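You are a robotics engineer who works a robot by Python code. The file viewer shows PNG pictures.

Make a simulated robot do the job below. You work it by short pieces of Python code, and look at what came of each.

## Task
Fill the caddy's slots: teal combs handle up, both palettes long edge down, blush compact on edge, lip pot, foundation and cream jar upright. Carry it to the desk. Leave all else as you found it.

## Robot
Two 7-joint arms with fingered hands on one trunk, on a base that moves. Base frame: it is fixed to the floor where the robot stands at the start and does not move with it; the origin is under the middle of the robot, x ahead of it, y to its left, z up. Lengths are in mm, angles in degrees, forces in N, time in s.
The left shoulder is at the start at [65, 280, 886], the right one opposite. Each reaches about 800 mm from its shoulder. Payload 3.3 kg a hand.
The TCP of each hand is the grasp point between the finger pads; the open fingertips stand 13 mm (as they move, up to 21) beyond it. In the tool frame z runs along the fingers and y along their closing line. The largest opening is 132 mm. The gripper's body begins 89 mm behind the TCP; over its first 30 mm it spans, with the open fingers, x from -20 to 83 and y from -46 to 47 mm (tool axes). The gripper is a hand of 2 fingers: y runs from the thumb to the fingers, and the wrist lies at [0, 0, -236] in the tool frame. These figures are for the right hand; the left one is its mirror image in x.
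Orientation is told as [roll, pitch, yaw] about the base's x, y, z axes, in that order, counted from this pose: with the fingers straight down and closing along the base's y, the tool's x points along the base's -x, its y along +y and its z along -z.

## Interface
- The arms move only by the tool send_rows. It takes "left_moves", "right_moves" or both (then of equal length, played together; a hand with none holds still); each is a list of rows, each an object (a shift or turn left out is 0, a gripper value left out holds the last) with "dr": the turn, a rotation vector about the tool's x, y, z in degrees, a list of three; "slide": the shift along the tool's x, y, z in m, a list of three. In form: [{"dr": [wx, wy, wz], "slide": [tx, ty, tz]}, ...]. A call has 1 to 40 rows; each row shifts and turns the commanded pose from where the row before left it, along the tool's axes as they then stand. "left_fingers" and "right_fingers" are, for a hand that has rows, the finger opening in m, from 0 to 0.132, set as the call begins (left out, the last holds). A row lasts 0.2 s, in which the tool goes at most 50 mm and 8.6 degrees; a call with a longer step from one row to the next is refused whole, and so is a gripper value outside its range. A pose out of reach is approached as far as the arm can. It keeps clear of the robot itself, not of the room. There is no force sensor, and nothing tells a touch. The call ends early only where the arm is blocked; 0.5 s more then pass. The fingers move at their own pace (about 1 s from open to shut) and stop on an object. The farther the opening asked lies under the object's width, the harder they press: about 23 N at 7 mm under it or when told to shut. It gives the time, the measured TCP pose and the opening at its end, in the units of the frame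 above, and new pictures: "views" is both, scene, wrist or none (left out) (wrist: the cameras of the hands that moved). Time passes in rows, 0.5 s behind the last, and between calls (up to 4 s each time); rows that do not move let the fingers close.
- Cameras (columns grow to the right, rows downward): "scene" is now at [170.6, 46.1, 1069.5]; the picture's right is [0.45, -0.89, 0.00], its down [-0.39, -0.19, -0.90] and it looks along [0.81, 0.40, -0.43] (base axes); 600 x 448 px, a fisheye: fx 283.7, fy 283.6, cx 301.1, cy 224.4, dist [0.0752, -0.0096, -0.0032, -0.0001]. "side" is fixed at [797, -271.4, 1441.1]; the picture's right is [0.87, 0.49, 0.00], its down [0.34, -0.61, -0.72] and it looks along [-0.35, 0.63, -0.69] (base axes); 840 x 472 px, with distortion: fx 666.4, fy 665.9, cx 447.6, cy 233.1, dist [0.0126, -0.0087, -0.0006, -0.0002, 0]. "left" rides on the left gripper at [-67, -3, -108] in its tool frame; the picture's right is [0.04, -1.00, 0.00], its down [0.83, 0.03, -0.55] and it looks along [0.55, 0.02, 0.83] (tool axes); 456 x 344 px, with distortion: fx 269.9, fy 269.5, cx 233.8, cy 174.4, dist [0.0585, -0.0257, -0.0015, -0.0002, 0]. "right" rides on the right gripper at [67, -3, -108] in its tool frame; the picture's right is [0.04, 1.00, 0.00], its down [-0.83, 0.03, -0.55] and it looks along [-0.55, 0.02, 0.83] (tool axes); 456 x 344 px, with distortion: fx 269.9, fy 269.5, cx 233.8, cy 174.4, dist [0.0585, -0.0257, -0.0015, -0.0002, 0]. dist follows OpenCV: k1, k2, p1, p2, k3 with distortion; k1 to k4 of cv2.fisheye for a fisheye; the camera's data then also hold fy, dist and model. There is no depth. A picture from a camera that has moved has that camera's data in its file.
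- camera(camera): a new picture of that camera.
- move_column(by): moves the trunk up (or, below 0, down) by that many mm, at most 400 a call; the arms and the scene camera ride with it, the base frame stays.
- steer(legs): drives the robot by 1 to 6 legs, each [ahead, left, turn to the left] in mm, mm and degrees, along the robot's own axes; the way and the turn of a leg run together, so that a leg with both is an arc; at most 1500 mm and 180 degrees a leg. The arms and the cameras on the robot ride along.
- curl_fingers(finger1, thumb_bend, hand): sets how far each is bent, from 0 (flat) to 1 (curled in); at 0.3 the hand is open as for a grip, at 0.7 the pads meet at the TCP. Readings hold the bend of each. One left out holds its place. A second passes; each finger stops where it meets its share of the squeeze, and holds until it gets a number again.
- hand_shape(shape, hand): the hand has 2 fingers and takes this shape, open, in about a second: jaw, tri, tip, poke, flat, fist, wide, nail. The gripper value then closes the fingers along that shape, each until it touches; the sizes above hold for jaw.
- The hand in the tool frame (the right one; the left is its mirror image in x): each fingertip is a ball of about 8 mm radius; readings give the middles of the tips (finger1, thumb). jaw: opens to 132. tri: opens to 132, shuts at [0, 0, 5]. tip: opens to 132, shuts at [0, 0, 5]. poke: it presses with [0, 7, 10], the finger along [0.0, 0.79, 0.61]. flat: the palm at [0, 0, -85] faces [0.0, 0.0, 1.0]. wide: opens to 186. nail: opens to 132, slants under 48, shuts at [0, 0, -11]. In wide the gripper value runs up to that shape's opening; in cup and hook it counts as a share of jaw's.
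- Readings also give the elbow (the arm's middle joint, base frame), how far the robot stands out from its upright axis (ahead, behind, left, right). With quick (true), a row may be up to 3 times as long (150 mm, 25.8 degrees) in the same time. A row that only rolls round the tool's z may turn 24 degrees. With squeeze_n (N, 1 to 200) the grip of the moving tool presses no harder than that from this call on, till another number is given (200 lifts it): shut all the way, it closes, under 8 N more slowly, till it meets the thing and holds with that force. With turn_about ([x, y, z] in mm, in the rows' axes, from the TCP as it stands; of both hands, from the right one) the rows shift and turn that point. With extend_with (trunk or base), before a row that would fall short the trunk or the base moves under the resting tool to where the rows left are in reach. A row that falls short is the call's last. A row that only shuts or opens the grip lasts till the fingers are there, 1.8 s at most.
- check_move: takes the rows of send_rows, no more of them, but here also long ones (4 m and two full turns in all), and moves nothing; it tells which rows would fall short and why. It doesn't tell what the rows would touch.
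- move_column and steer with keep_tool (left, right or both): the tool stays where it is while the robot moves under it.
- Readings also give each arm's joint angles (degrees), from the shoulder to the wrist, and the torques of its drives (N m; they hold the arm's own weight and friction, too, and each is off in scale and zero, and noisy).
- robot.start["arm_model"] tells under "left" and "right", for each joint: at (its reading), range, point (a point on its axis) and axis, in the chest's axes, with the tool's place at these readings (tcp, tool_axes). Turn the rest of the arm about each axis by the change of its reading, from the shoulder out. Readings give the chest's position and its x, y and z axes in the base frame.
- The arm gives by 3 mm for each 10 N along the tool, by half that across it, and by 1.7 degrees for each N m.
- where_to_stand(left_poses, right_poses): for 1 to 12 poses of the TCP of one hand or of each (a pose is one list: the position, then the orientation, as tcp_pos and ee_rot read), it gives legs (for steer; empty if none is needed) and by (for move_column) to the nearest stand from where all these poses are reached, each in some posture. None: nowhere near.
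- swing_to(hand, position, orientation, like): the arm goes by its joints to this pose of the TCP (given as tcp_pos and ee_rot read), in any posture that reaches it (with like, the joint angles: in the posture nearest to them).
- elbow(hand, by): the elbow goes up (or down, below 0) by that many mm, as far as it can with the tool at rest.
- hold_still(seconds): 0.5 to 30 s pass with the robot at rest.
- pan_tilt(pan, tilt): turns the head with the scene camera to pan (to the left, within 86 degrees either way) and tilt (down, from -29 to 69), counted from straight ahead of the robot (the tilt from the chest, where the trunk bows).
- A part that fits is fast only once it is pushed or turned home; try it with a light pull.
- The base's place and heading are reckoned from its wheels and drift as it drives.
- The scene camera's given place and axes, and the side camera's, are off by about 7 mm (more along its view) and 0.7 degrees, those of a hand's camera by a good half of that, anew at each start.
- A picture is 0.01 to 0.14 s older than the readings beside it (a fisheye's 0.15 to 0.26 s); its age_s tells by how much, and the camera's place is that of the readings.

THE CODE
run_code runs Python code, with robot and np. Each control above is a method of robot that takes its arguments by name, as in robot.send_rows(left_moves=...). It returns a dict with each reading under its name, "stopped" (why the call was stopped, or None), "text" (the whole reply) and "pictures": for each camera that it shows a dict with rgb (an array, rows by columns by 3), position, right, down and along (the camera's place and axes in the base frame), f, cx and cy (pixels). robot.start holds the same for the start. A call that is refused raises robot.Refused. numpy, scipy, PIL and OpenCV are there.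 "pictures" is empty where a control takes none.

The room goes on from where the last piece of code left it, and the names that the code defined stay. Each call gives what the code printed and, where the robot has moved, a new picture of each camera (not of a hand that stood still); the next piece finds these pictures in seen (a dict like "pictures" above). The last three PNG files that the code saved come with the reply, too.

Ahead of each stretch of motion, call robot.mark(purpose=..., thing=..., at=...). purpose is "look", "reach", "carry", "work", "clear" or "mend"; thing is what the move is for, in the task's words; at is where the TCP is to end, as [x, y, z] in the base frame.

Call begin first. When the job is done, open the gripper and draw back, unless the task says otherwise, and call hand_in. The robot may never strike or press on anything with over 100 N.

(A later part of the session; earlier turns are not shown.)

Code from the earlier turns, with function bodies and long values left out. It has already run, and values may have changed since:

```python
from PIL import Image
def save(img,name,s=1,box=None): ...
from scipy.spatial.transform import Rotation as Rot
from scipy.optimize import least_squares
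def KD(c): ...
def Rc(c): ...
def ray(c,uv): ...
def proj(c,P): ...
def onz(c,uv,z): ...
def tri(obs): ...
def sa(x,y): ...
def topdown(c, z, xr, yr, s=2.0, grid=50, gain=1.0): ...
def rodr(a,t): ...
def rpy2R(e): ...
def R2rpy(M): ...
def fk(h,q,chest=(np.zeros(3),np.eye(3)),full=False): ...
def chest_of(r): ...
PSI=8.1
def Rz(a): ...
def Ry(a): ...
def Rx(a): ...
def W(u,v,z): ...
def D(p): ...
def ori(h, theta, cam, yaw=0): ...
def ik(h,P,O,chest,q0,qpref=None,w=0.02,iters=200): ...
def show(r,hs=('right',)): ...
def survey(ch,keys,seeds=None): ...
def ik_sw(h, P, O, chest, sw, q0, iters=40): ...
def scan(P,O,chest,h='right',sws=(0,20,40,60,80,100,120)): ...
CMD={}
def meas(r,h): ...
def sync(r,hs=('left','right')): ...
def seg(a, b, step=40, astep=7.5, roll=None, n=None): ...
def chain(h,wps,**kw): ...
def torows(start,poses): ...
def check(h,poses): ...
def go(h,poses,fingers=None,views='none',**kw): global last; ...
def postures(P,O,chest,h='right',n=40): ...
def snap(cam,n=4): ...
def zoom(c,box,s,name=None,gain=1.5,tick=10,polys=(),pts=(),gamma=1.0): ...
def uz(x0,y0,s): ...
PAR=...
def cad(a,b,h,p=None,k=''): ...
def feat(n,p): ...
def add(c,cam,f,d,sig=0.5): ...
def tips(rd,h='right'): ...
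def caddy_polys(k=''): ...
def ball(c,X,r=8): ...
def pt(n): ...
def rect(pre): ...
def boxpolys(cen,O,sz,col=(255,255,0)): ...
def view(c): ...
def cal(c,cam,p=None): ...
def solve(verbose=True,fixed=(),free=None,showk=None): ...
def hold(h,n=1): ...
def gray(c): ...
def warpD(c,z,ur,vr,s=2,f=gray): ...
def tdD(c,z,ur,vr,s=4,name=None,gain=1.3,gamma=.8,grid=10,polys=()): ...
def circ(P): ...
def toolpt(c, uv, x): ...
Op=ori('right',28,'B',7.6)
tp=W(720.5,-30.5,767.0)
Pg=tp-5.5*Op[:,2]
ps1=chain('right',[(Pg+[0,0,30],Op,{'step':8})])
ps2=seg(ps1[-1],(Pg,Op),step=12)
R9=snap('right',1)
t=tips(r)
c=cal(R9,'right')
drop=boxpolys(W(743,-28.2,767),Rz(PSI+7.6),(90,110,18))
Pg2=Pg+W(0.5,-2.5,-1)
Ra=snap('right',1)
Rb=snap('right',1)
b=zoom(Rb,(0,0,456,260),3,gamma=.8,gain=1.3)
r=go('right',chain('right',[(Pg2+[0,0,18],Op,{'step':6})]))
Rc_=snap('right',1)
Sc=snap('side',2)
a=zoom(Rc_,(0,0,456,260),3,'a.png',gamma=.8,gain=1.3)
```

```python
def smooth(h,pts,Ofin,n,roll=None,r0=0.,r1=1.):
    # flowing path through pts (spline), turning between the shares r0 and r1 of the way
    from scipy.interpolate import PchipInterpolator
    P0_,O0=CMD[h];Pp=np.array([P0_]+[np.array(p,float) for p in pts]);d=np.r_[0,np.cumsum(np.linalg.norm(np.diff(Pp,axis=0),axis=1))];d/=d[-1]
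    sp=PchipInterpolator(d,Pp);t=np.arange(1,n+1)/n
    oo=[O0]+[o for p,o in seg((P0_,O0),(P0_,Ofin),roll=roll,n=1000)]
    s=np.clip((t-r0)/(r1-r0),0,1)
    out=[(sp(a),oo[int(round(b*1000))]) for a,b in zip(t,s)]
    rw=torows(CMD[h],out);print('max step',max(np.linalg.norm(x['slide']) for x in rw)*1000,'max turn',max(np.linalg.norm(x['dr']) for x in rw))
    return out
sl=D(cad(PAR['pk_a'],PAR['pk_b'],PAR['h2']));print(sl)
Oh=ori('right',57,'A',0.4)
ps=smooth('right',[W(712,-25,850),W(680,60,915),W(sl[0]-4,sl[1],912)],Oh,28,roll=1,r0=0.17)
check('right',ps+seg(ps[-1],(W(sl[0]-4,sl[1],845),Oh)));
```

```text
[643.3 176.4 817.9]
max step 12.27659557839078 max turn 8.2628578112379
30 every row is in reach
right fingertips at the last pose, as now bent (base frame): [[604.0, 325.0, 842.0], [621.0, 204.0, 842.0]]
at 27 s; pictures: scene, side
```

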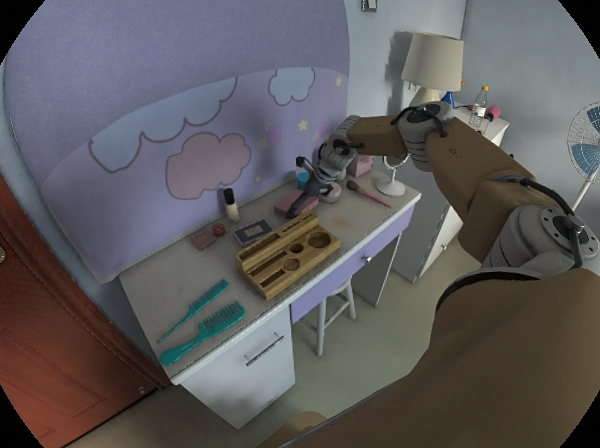

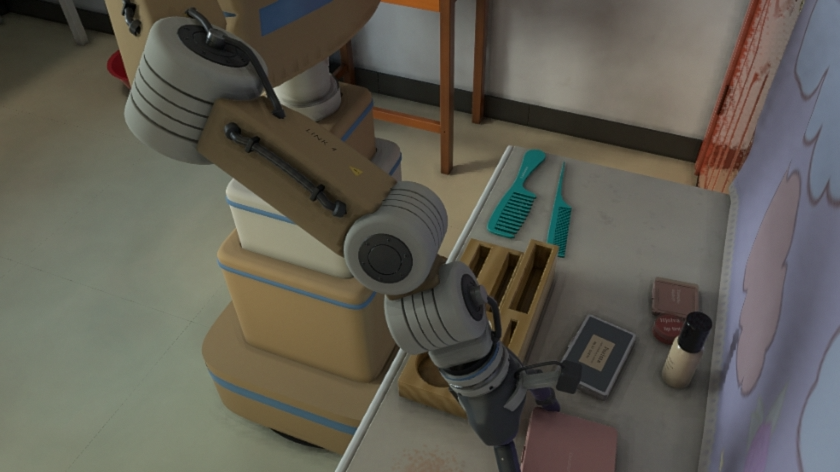

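```python
r=go('right',ps)
Rd=snap('right');Sd=snap('side')
zoom(cal(Rd,'right'),(0,0,456,344),3.4,'a.png',gamma=.8,gain=1.3)
zoom(cal(Sd,'side'),(430,130,610,350),6,'b.png',gamma=.8,gain=1.3)
zoom(cal(Rd,'right'),(0,0,456,344),2.5,'c.png',gamma=.8,gain=1.3,polys=caddy_polys())
```

```text
stopped: None t 33.0
right tcpD [638.8 176.7 911.9] rot [0.3, -57.1, 8.5] w 106.2 tips [[0.1, 59.9, 5.6], [0.4, -61.9, 4.5]] q [85.5, 60.2, -94.8, 131.4, -49.1, -60.8, 47.8] tq [11.33, 1.54, 6.43, -0.86, 0.61, -0.61, -0.04] elbD [ 348.2  -42.2 1123.7]
base [78.4, 493.2, 8.0] chest [92.6, 491.4, 1145.2] [0.9886, 0.1444, -0.0434] travel [-431.0, 330.0]
errD [-0.5  0.3 -0.1] ang 0.32
at 33 s; pictures: scene, right, side, a.png, b.png, c.png
```

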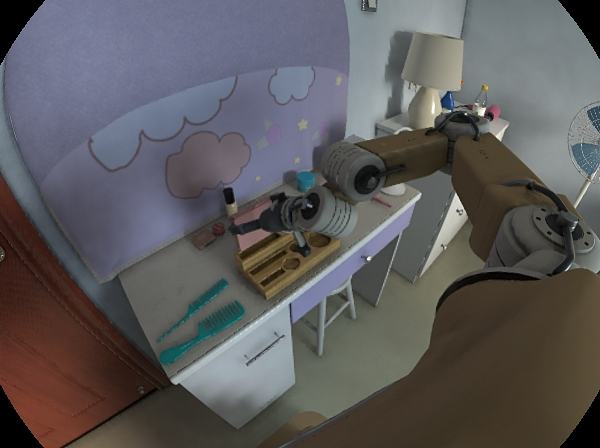

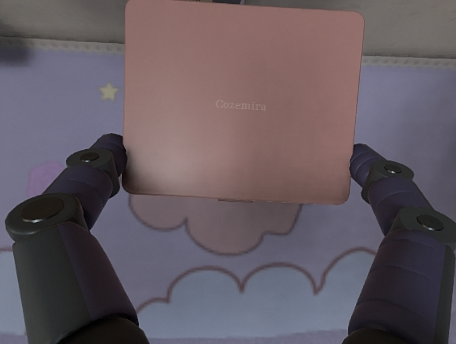

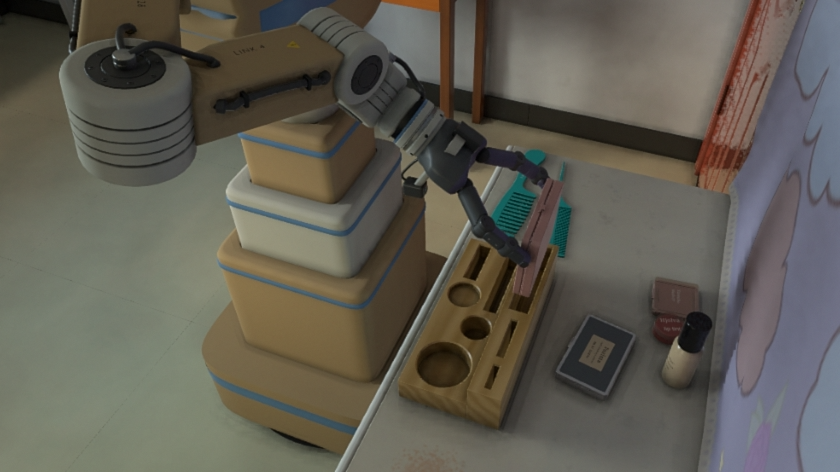

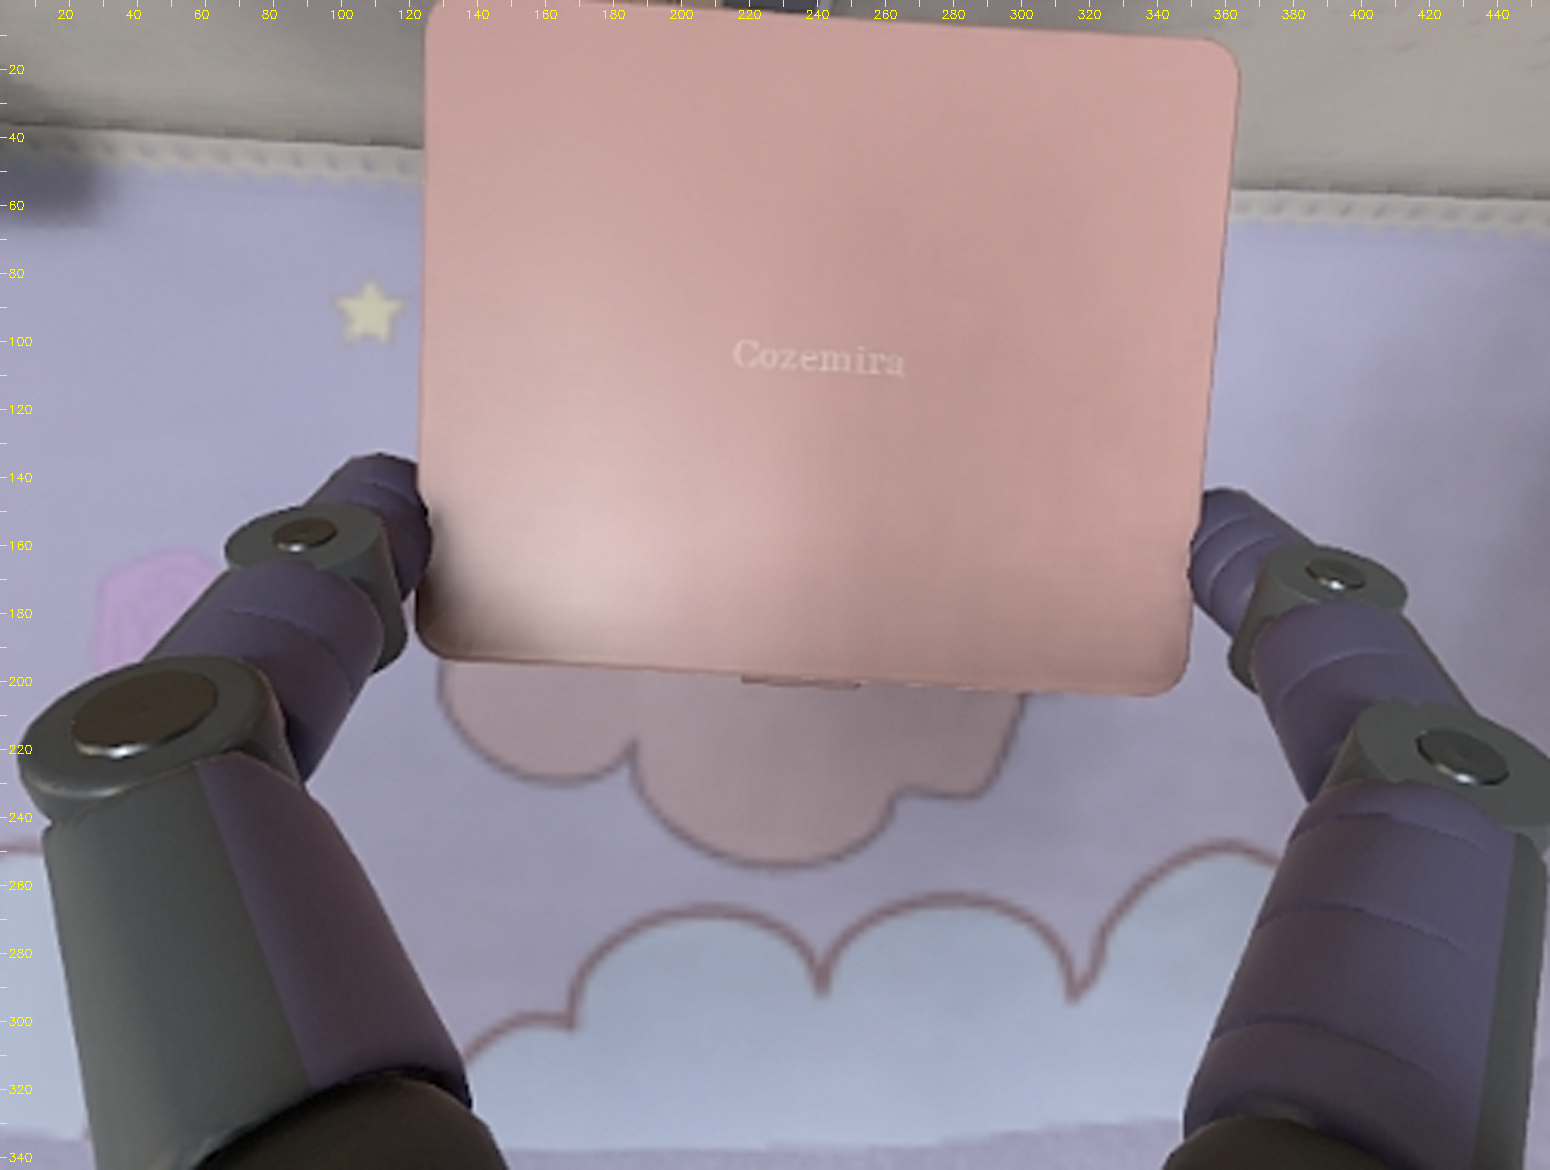

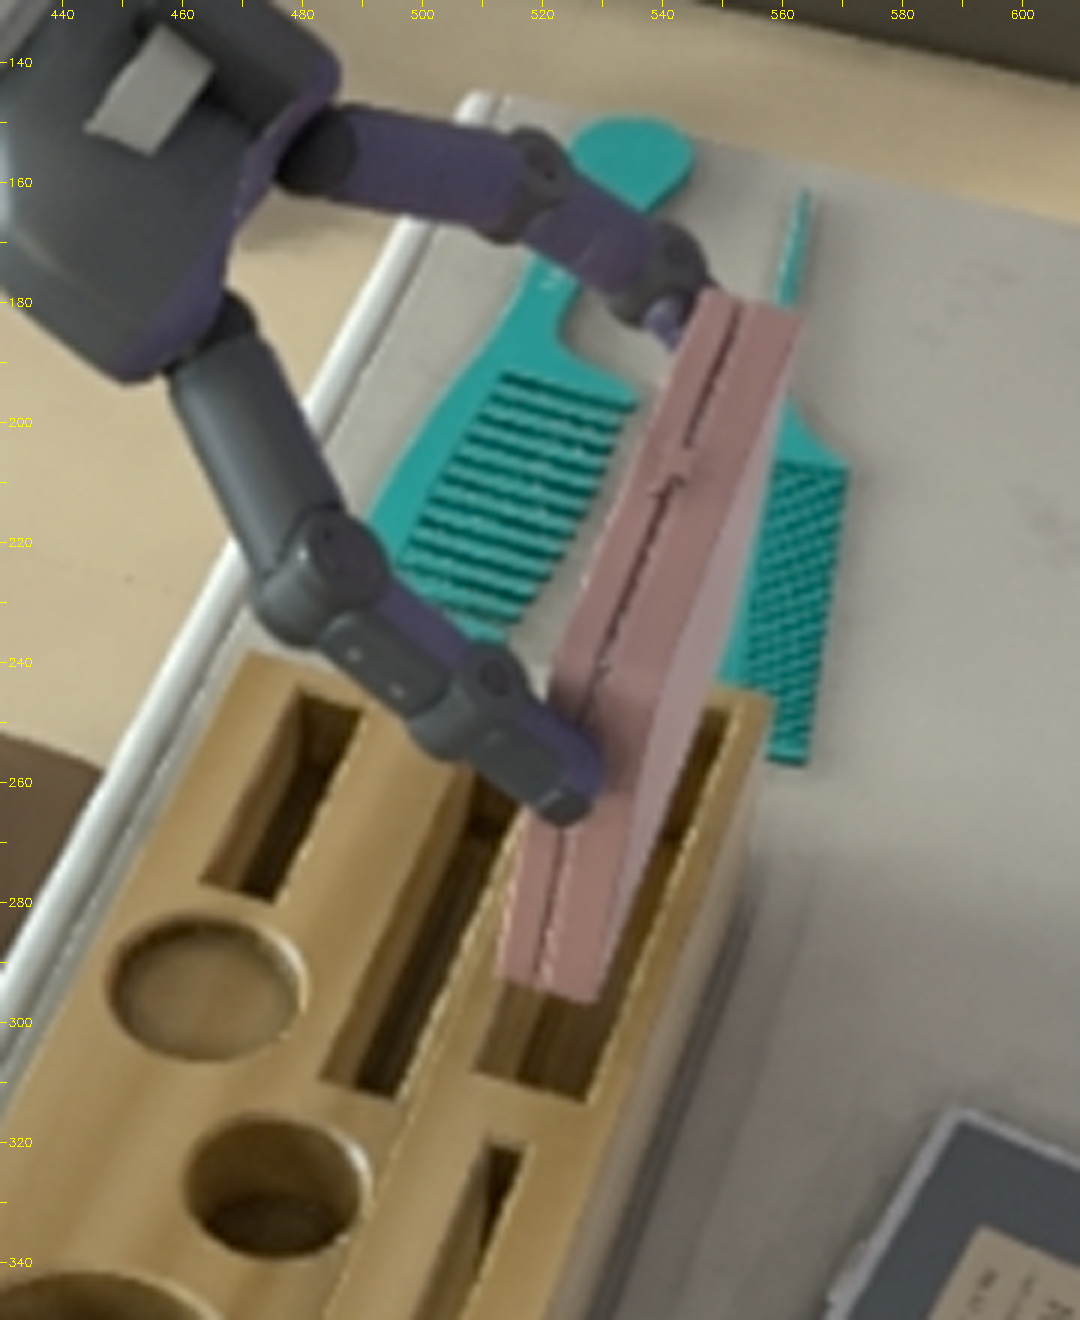

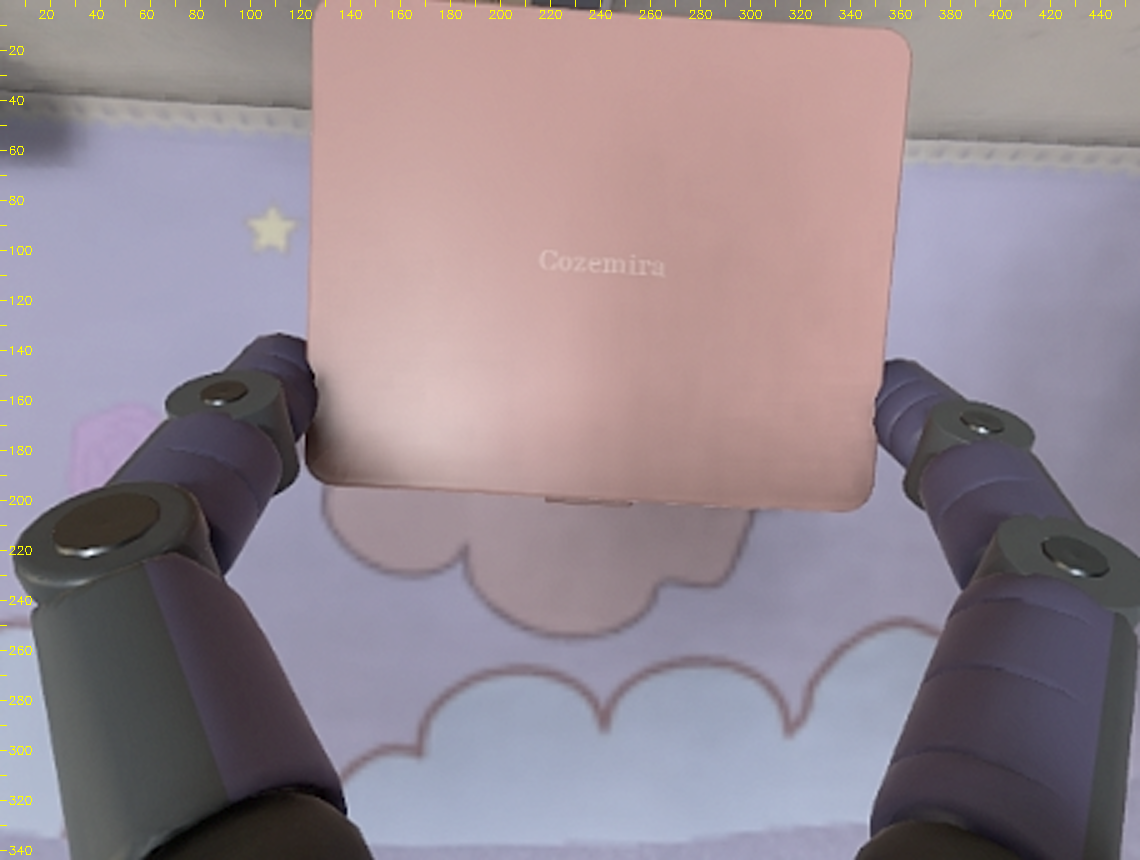

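```python
from scipy.ndimage import map_coordinates,gaussian_filter
def edge_pts(c,A,B,n=12,rng_=3.0,minG=4,sign=0):
    X=np.linspace(A,B,n);uv=proj(c,X);d=proj(c,X+(np.array(B)-A)*0.01)-uv;d/=np.linalg.norm(d,axis=1)[:,None];nn=np.c_[-d[:,1],d[:,0]]
    im=c['rgb'].astype(float);s=np.arange(-rng_-1,rng_+1.01,0.25);out=[]
    for i in range(n):
        if not(3<uv[i,0]<im.shape[1]-4 and 3<uv[i,1]<im.shape[0]-4):continue
        prof=0
        for k in(-1,0,1):
            p=uv[i]+k*d[i]+s[:,None]*nn[i];prof=prof+np.stack([map_coordinates(im[...,j],[p[:,1],p[:,0]],order=1,mode='nearest') for j in range(3)],1)/3
        g=np.linalg.norm(prof[6:]-prof[:-6],axis=1);ss=s[3:-3];g=gaussian_filter(g,1)*np.exp(-(ss/(2*rng_))**2);j=g.argmax()
        if g[j]<minG or j==0 or j==len(g)-1:continue
        o=ss[j]+0.25*0.5*(g[j-1]-g[j+1])/(g[j-1]-2*g[j]+g[j+1]);out.append((i/(n-1),uv[i]+o*nn[i],nn[i]))
    return out
def fit_obj(views,P,O,size,free_size=(),rngs=(5,3,2),prior=(4,4),szsig=1.5):
    # views: list of (camera, [(A,B) in units of half size], sigma)
    P=np.array(P,float);size=np.array(size,float);x=np.zeros(9)
    def pose(x):return P+x[:3],O@Rot.from_rotvec(np.radians(x[3:6])).as_matrix(),size+x[6:]
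    for rg in rngs:
        p,o,s=pose(x);E=[]
        for c,es,sig in views:
            for A,B in es:
                e=edge_pts(c,p+o@(s/2*A),p+o@(s/2*B),rng_=rg)
                if e:E.append((c,np.array(A,float),np.array(B,float),np.array([a[0] for a in e]),np.array([a[1] for a in e]),np.array([a[2] for a in e]),sig))
        def res(x):
            p,o,s=pose(x);r=[]
            for c,A,B,t,uv,nn,sig in E:
                X=p+((A+t[:,None]*(B-A))*s/2)@o.T;r.append(((proj(c,X)-uv)*nn).sum(1)/sig)
            r.append(x[:3]/prior[0]);r.append(x[3:6]/prior[1]);r.append(x[6:]/[szsig if i in free_size else 0.01 for i in range(3)])
            return np.concatenate(r)
        r=least_squares(res,x,loss='soft_l1');x=r.x
    p,o,s=pose(x);i=0;txt=[]
    for e in E:
        n=len(e[3]);txt.append('%.1f(%d)'%(np.median(r.fun[i:i+n])*e[6],n));i+=n
    print('centre',D(p),'tilt about u,v,z',np.degrees(Rot.from_matrix(Rz(-PSI)@o).as_rotvec()),'size',s,'res px',' '.join(txt))
    return p,o,s
cR=cal(Rd,'right');cS=cal(Sd,'side')
eR=[((-1,1,-.9),(-1,1,.1)),((-1,-1,-.9),(-1,-1,.1)),((-1,-.85,1),(-1,.85,1)),((-1,-.85,-1),(-1,.85,-1)),((-1,1,.75),(-1,1,.88)),((-1,-1,.75),(-1,-1,.88))]
eS=[((-1,-1,-.85),(-1,-1,-.1)),((1,-1,-.85),(1,-1,.8)),((-1,-.8,1),(-1,.8,1)),((1,-.8,1),(1,.85,1)),((1,-.85,-1),(1,.85,-1)),((-.7,-.97,-.97),(.7,-.97,-.97)),((-.6,.97,.97),(.7,.97,.97))]
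P1,O1,s1=fit_obj([(cR,eR,.5)],W(642,176,887),Rz(PSI+.4),(19,110,90),rngs=(10,5,2))
P2,O2,s2=fit_obj([(cS,eS,.5)],P1,O1,(19,110,90),free_size=(0,),rngs=(3,2,2))
P3,O3,s3=fit_obj([(cR,eR,.5),(cS,eS,.5)],P1,O1,(19,110,90),free_size=(0,1,2),rngs=(3,2,2))
zoom(cS,(490,160,580,330),8,'b.png',gamma=.8,gain=1.3,polys=boxpolys(P1,O1,s1,(0,255,255))+boxpolys(P2,O2,s2)+caddy_polys()[:1])
zoom(cR,(0,0,456,260),3,'a.png',gamma=.8,gain=1.3,polys=boxpolys(P1,O1,s1,(0,255,255))+boxpolys(P2,O2,s2))
```

```text
centre [641.9 177.3 884.6] tilt about u,v,z [-0.7 -1.7 -2.1] size [ 19. 110.  90.] res px 0.0(9) -0.2(12) 0.6(6) -0.1(8) 0.5(7) 0.0(12)
centre [643.2 174.  889.4] tilt about u,v,z [-0.7 -2.  -2.4] size [ 15.4 110.   90. ] res px 0.3(10) -0.3(7) -0.5(11) 0.8(7) -0.4(11) 0.0(12) 0.0(12)
centre [641.5 177.4 884.4] tilt about u,v,z [-0.6 -1.6 -1.6] size [ 15.5 111.   90.9] res px -0.4(10) -0.4(12) 0.7(9) 0.2(8) 0.0(7) -0.0(12) -0.1(10) -0.2(7) -0.4(11) 0.8(8) -0.7(12) 1.1(12) 0.9(11)
at 33 s; pictures: b.png, a.png
```

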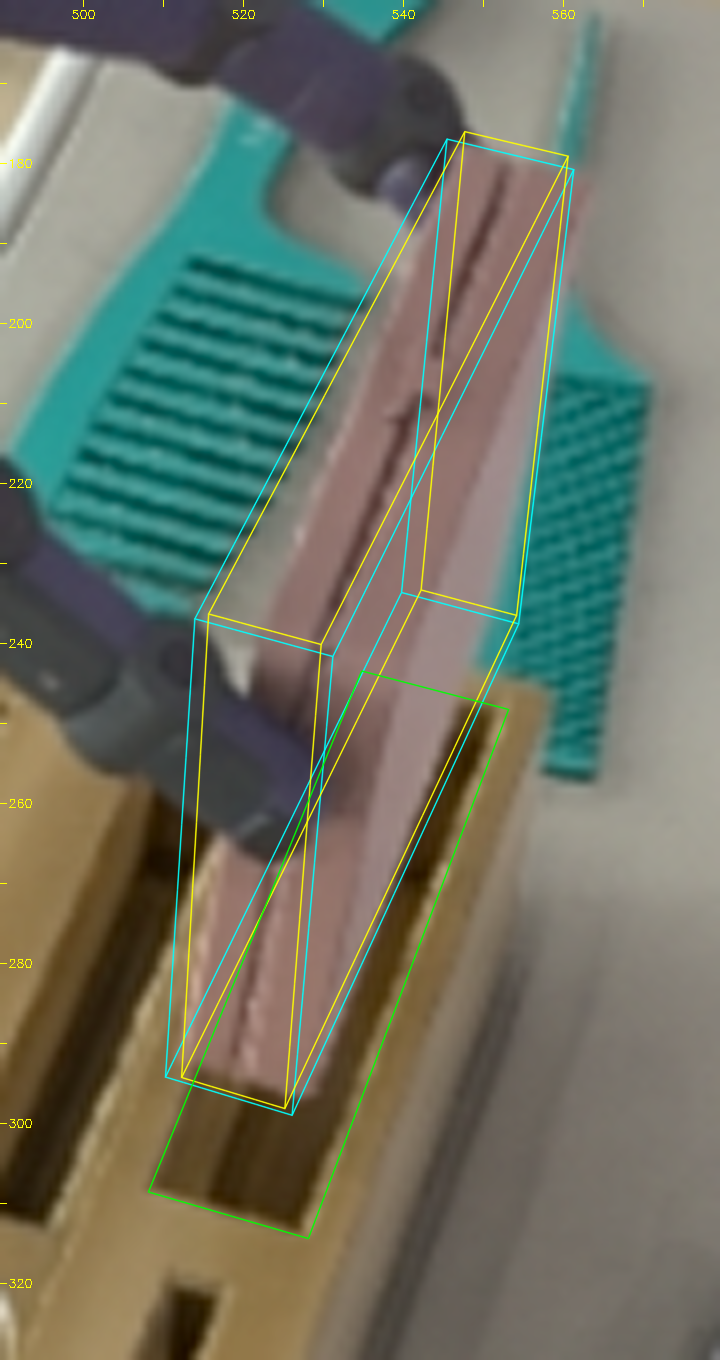

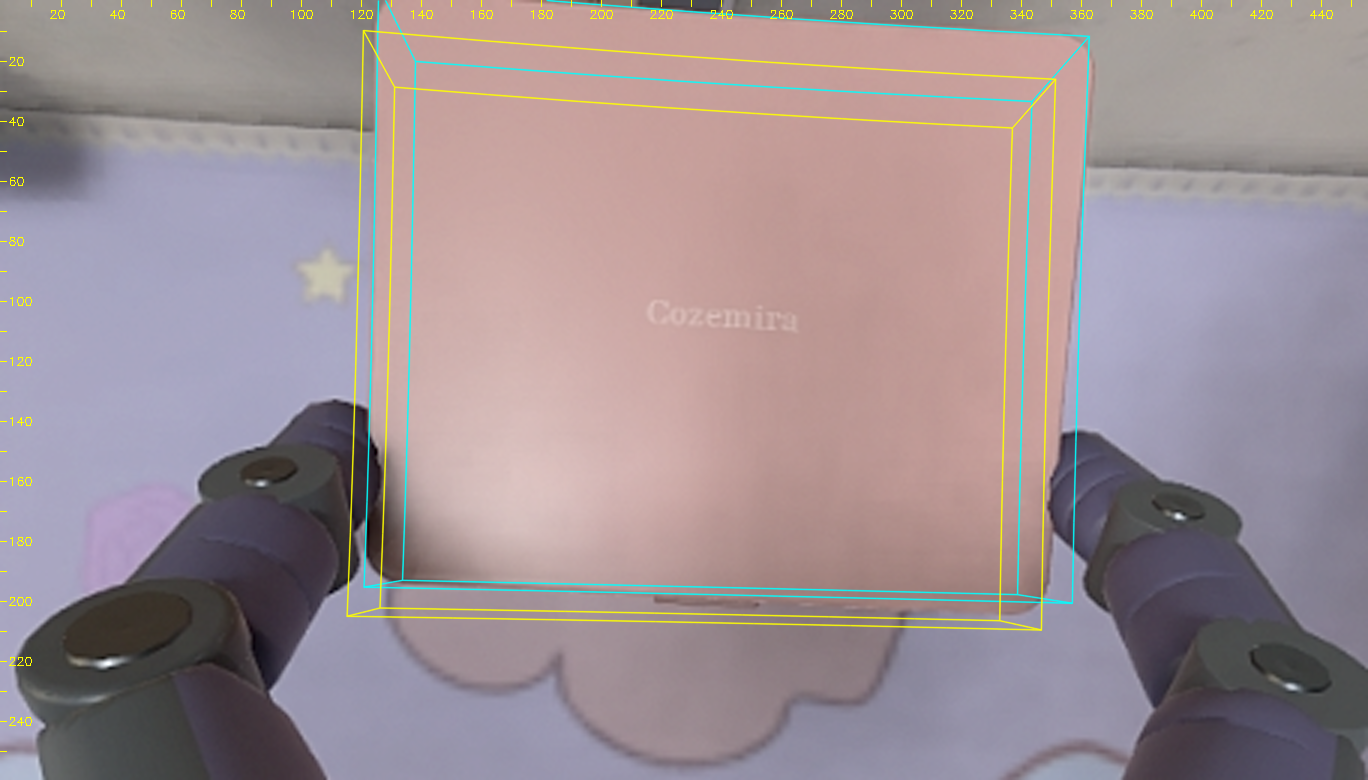

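```python
def fit_pts(obs,P,O,size,free_size=(),prior=(20,15)):
    P=np.array(P,float);size=np.array(size,float)
    def pose(x):return P+x[:3],O@Rot.from_rotvec(np.radians(x[3:6])).as_matrix(),size+x[6:]
    def res(x):
        p,o,s=pose(x);r=[(proj(c,p+o@(s/2*A))-uv)/sig for c,A,uv,sig in obs]
        return np.concatenate(r+[x[:3]/prior[0],x[3:6]/prior[1],x[6:]/[2 if i in free_size else .01 for i in range(3)]])
    r=least_squares(res,np.zeros(9),loss='soft_l1');p,o,s=pose(r.x)
    print('pts centre',D(p),'tilt',np.degrees(Rot.from_matrix(Rz(-PSI)@o).as_rotvec()),'size',s,'res',(r.fun[:2*len(obs)].reshape(-1,2)*np.array([a[3] for a in obs])[:,None]).round(1).tolist())
    return p,o,s
f=uz(0,0,3.4);g=uz(430,130,6)
oR=[(cR,(-1,-1,-1),f(426,-8),1),(cR,(-1,1,-1),f(1242,42),1),(cR,(-1,1,1),f(1184,698),1),(cR,(-1,-1,1),f(414,656),1)]
oS=[(cS,(-1,-.97,-.97),g(496,975),.7),(cS,(1,-.97,-.97),g(595,1003),.7),(cS,(-1,.97,.97),g(703,286),.7),(cS,(1,.97,.97),g(803,311),.7)]
P1,O1,s1=fit_pts(oR,W(642,176,887),Rz(PSI),(19,110,90))
P2,O2,s2=fit_pts(oR+oS,W(642,176,887),Rz(PSI),(19,110,90),(0,1,2))
eR=[((-1,1,-.85),(-1,1,.1)),((-1,-1,-.85),(-1,-1,.1)),((-1,-.85,1),(-1,.85,1)),((-1,-.85,-1),(-1,.85,-1))]
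P1,O1,s1=fit_obj([(cR,eR,.5)],P1,O1,(19,110,90),rngs=(2,2))
P3,O3,s3=fit_obj([(cR,eR,.5),(cS,eS,.5)],P2,O2,s2,free_size=(0,1,2),rngs=(2,1.5))
P4,O4,s4=fit_obj([(cS,eS,.5)],P3,O3,s3,free_size=(0,),rngs=(1.5,1.5),prior=(1.5,1.5))
zoom(cS,(490,160,580,330),8,'b.png',gamma=.8,gain=1.3,polys=boxpolys(P1,O1,s1,(0,255,255))+boxpolys(P4,O4,s4)+caddy_polys()[:1])
```

```text
pts centre [644.2 175.9 885. ] tilt [0.7 2.7 1.1] size [ 19. 110.  90.] res [[0.3, -0.0], [0.0, -0.2], [-0.2, -0.1], [-0.2, 0.3]]
pts centre [644.3 176.1 885.3] tilt [0.7 2.7 0.9] size [ 19.7 109.9  89.9] res [[0.7, 0.2], [0.5, 0.5], [0.3, 0.3], [0.2, 0.9], [-0.4, 0.9], [-0.3, 1.4], [-0.2, 1.6], [-0.2, 1.9]]
centre [643.4 176.2 884.8] tilt about u,v,z [0.6 1.6 0.3] size [ 19. 110.  90.] res px -0.0(12) -0.0(12) -0.2(12) 0.1(8)
centre [644.1 176.2 885.2] tilt about u,v,z [0.5 3.1 1. ] size [ 19.9 109.7  89.8] res px -0.0(12) -0.2(12) 0.2(11) 0.3(8) -0.0(10) -0.2(10) -0.1(12) 0.0(12) 0.1(12) 0.6(12) 1.3(11)
centre [644.5 175.6 887.4] tilt about u,v,z [2.4 3.2 1. ] size [ 19.7 109.7  89.8] res px 0.2(11) -0.1(10) -0.1(12) 0.0(12) 0.0(12) -0.1(12) 0.1(12)
at 33 s; pictures: b.png
```

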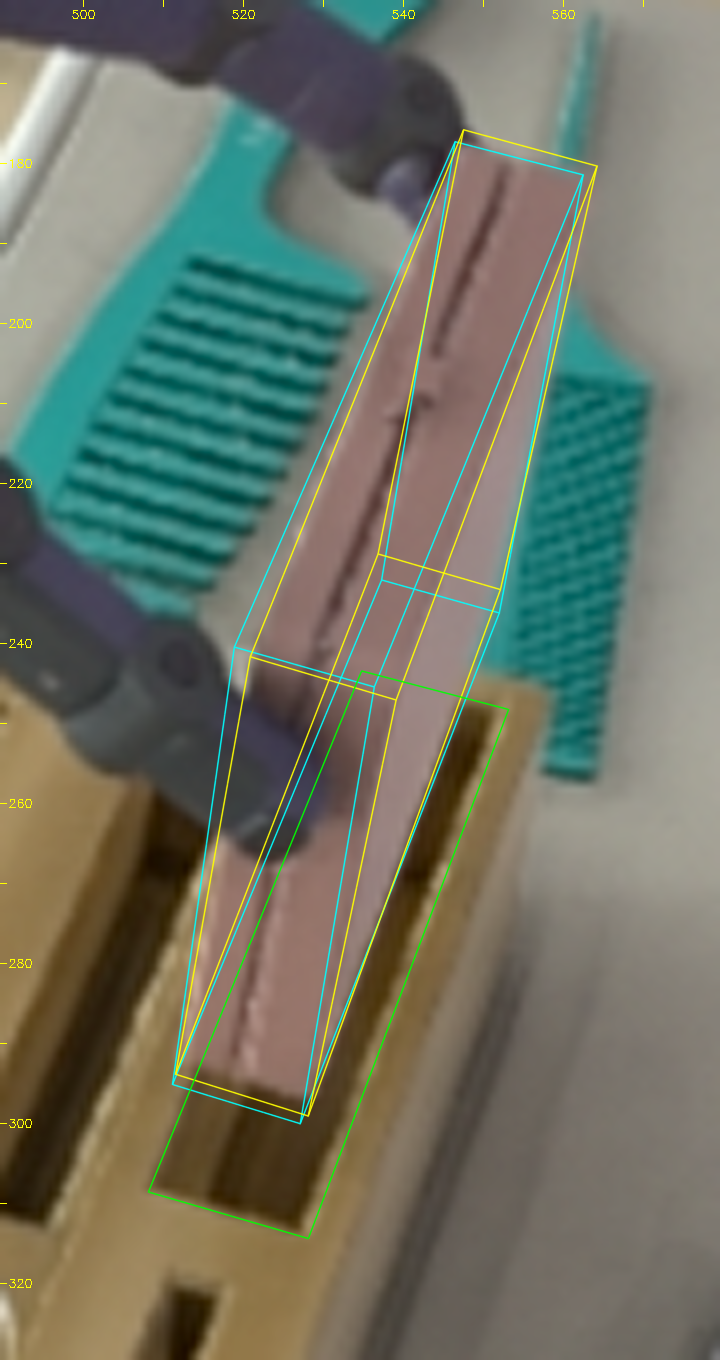

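```python
def tool_for(Pobj,Oobj,Pt,Ot,h='right',ref=None):
    Pc,Oc=ref or CMD[h];dR=Ot@Oobj.T
    return Pt+dR@(Pc-Pobj),dR@Oc
Ocad=Rz(PSI+PAR['cyaw'])
ref=CMD['right']
tgt=tool_for(P3,O3,W(643.4,175.8,818+45+4),Ocad)
r=go('right',chain('right',[(*tgt,{'step':8})]))
Re=snap('right');Se=snap('side');cR=cal(Re,'right');cS=cal(Se,'side')
Pe=W(643.4,175.8,867)
P5,O5,s5=fit_obj([(cR,eR,.5),(cS,eS,.5)],Pe,Ocad,s3,rngs=(3,2,1.5))
zoom(cS,(490,160,580,330),8,'b.png',gamma=.8,gain=1.3,polys=boxpolys(P5,O5,s5)+caddy_polys()[:1])
zoom(cS,(490,220,580,330),10,'c.png',gamma=.8,gain=1.3)
zoom(cR,(60,0,456,120),4,'a.png',gamma=.8,gain=1.3,polys=caddy_polys()[:1])
```

```text
stopped: None t 34.0
right tcpD [636.2 176.4 893.6] rot [-1.0, -59.9, 8.5] w 106.2 tips [[0.1, 59.9, 5.6], [0.4, -61.9, 4.5]] q [76.3, 63.4, -99.6, 130.9, -13.6, -66.9, 16.6] tq [10.11, 3.19, 5.94, 0.22, 0.99, -0.28, -0.08] elbD [ 328.4  -54.1 1099.6]
base [78.4, 493.2, 8.0] chest [92.5, 491.3, 1145.2] [0.9886, 0.1444, -0.0433] travel [-431.0, 330.0]
errD [-0.9  0.2  0.1] ang 0.3
centre [643.4 175.3 867.9] tilt about u,v,z [-0.2  1.   0.4] size [ 19.9 109.7  89.8] res px 0.4(12) -0.3(12) -0.2(12) 0.5(8) -0.2(12) 0.3(11) -0.4(12) 0.0(12) -0.2(12) 0.2(12) 0.6(11)
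at 34 s; pictures: scene, right, side, b.png, c.png, a.png
```

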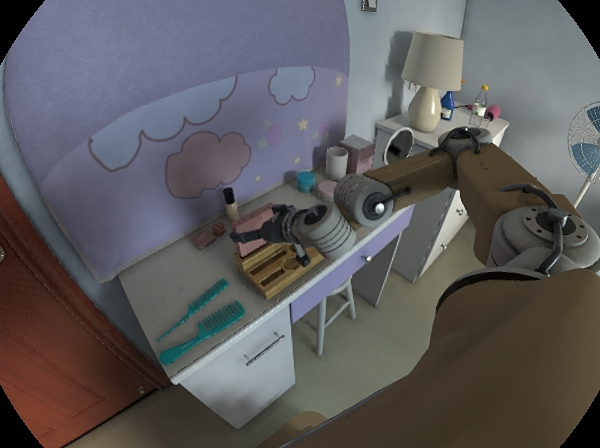

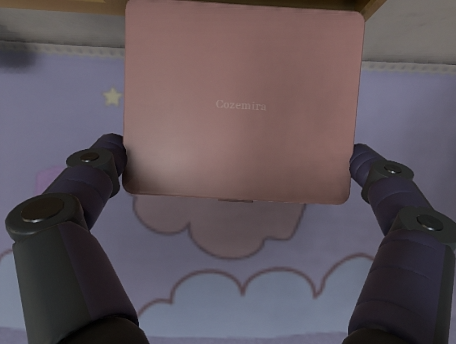

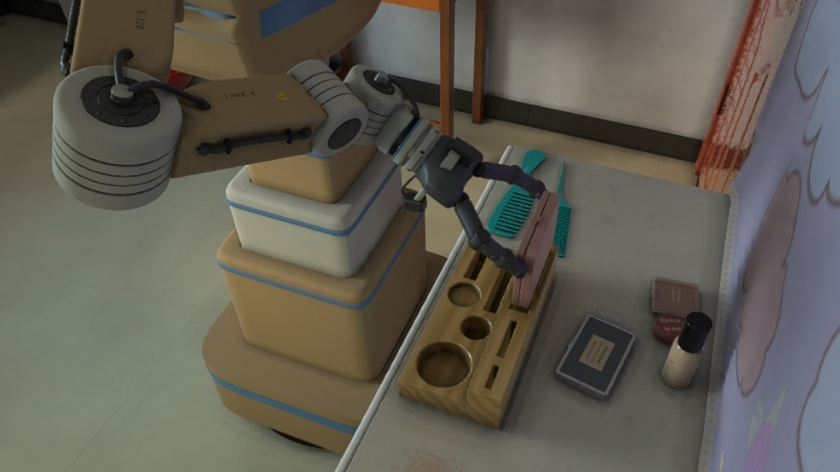

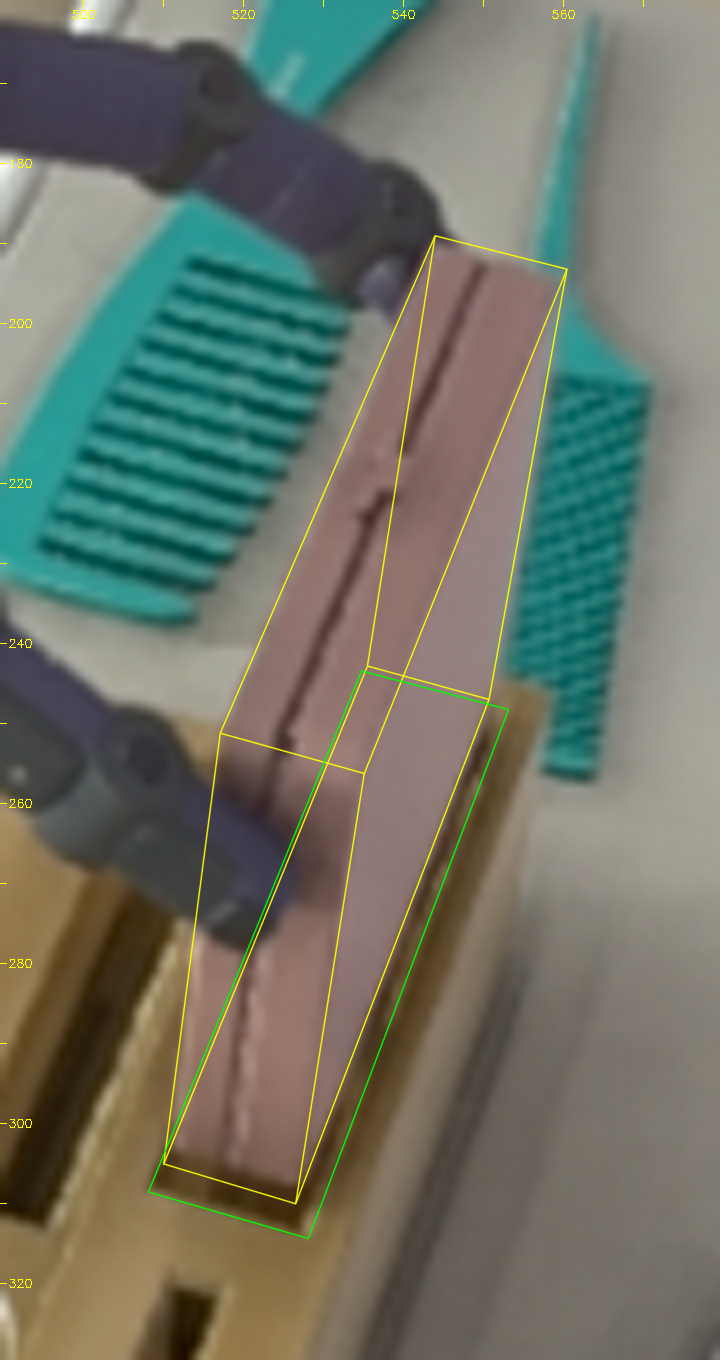

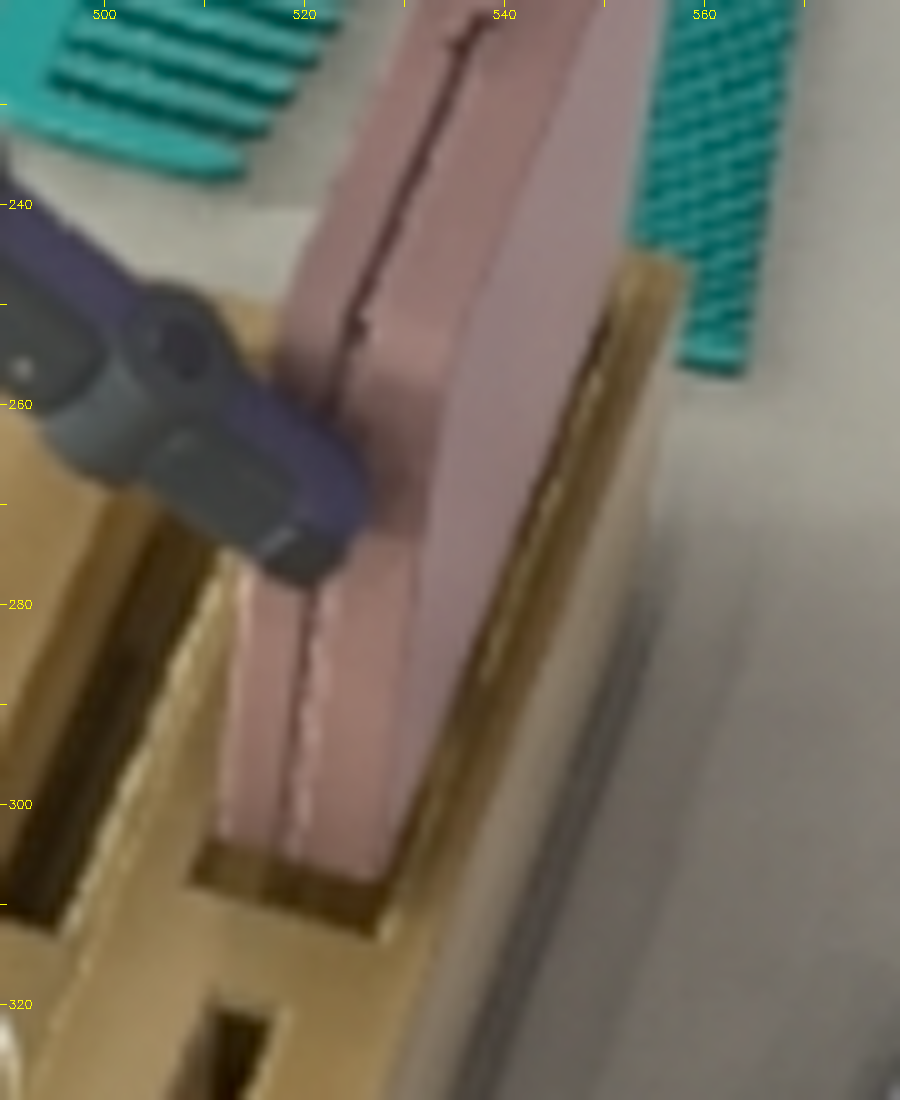

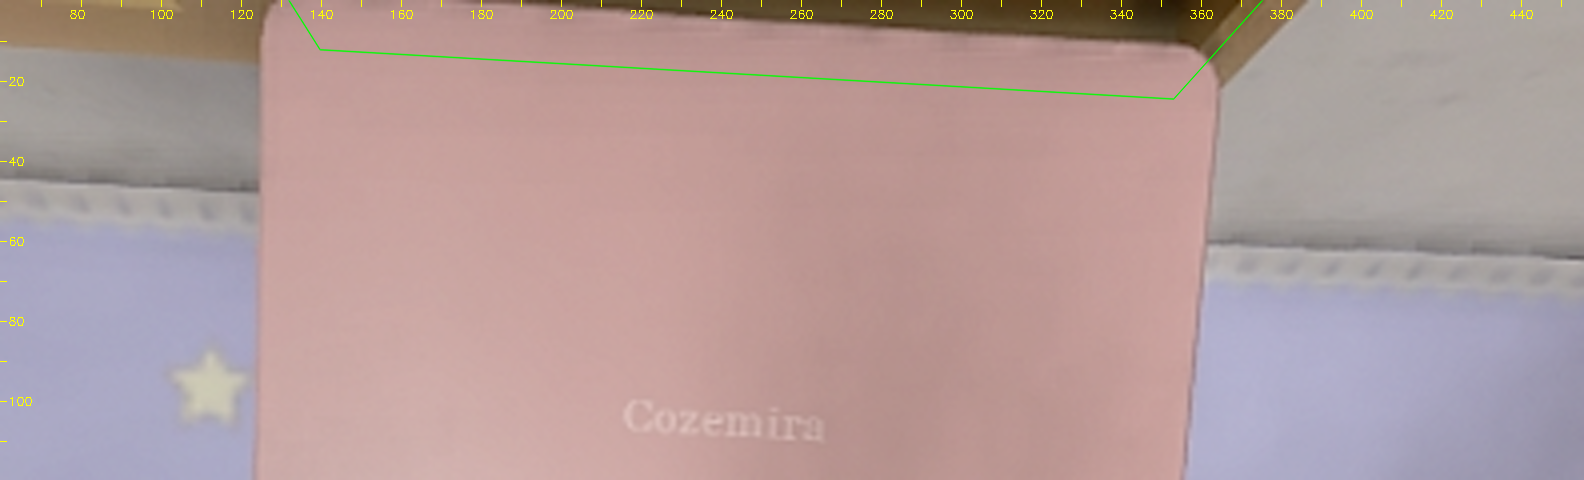

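```python
tgt=tool_for(P5,O5,W(643.4,175.3,866),Ocad)
r=go('right',chain('right',[(*tgt,{'n':1}),(tgt[0]-[0,0,17],tgt[1],{'step':4.5})]))
Rf=snap('right',2);Sf=snap('side');cR=cal(Rf,'right');cS=cal(Sf,'side')
zoom(cS,(440,180,590,350),6,'b.png',gamma=.8,gain=1.3,polys=caddy_polys())
zoom(cR,(0,0,456,240),3.4,'a.png',gamma=.8,gain=1.3,polys=caddy_polys()[:1])
```

```text
stopped: None t 36.2
right tcpD [636.5 176.7 873.9] rot [-0.3, -61.2, 8.1] w 106.1 tips [[0.1, 59.9, 5.6], [0.4, -61.9, 4.5]] q [71.8, 62.0, -109.7, 128.2, 22.2, -65.2, -11.0] tq [9.61, 2.86, 5.72, 1.06, 1.09, 0.03, -0.11] elbD [ 322.2  -51.6 1082.4]
base [78.4, 493.2, 8.0] chest [91.5, 491.2, 1148.6] [0.9886, 0.1444, -0.0425] travel [-431.0, 330.0]
errD [-0.1  0.6 -0.6] ang 0.21
at 36 s; pictures: scene, right, side, b.png, a.png
```

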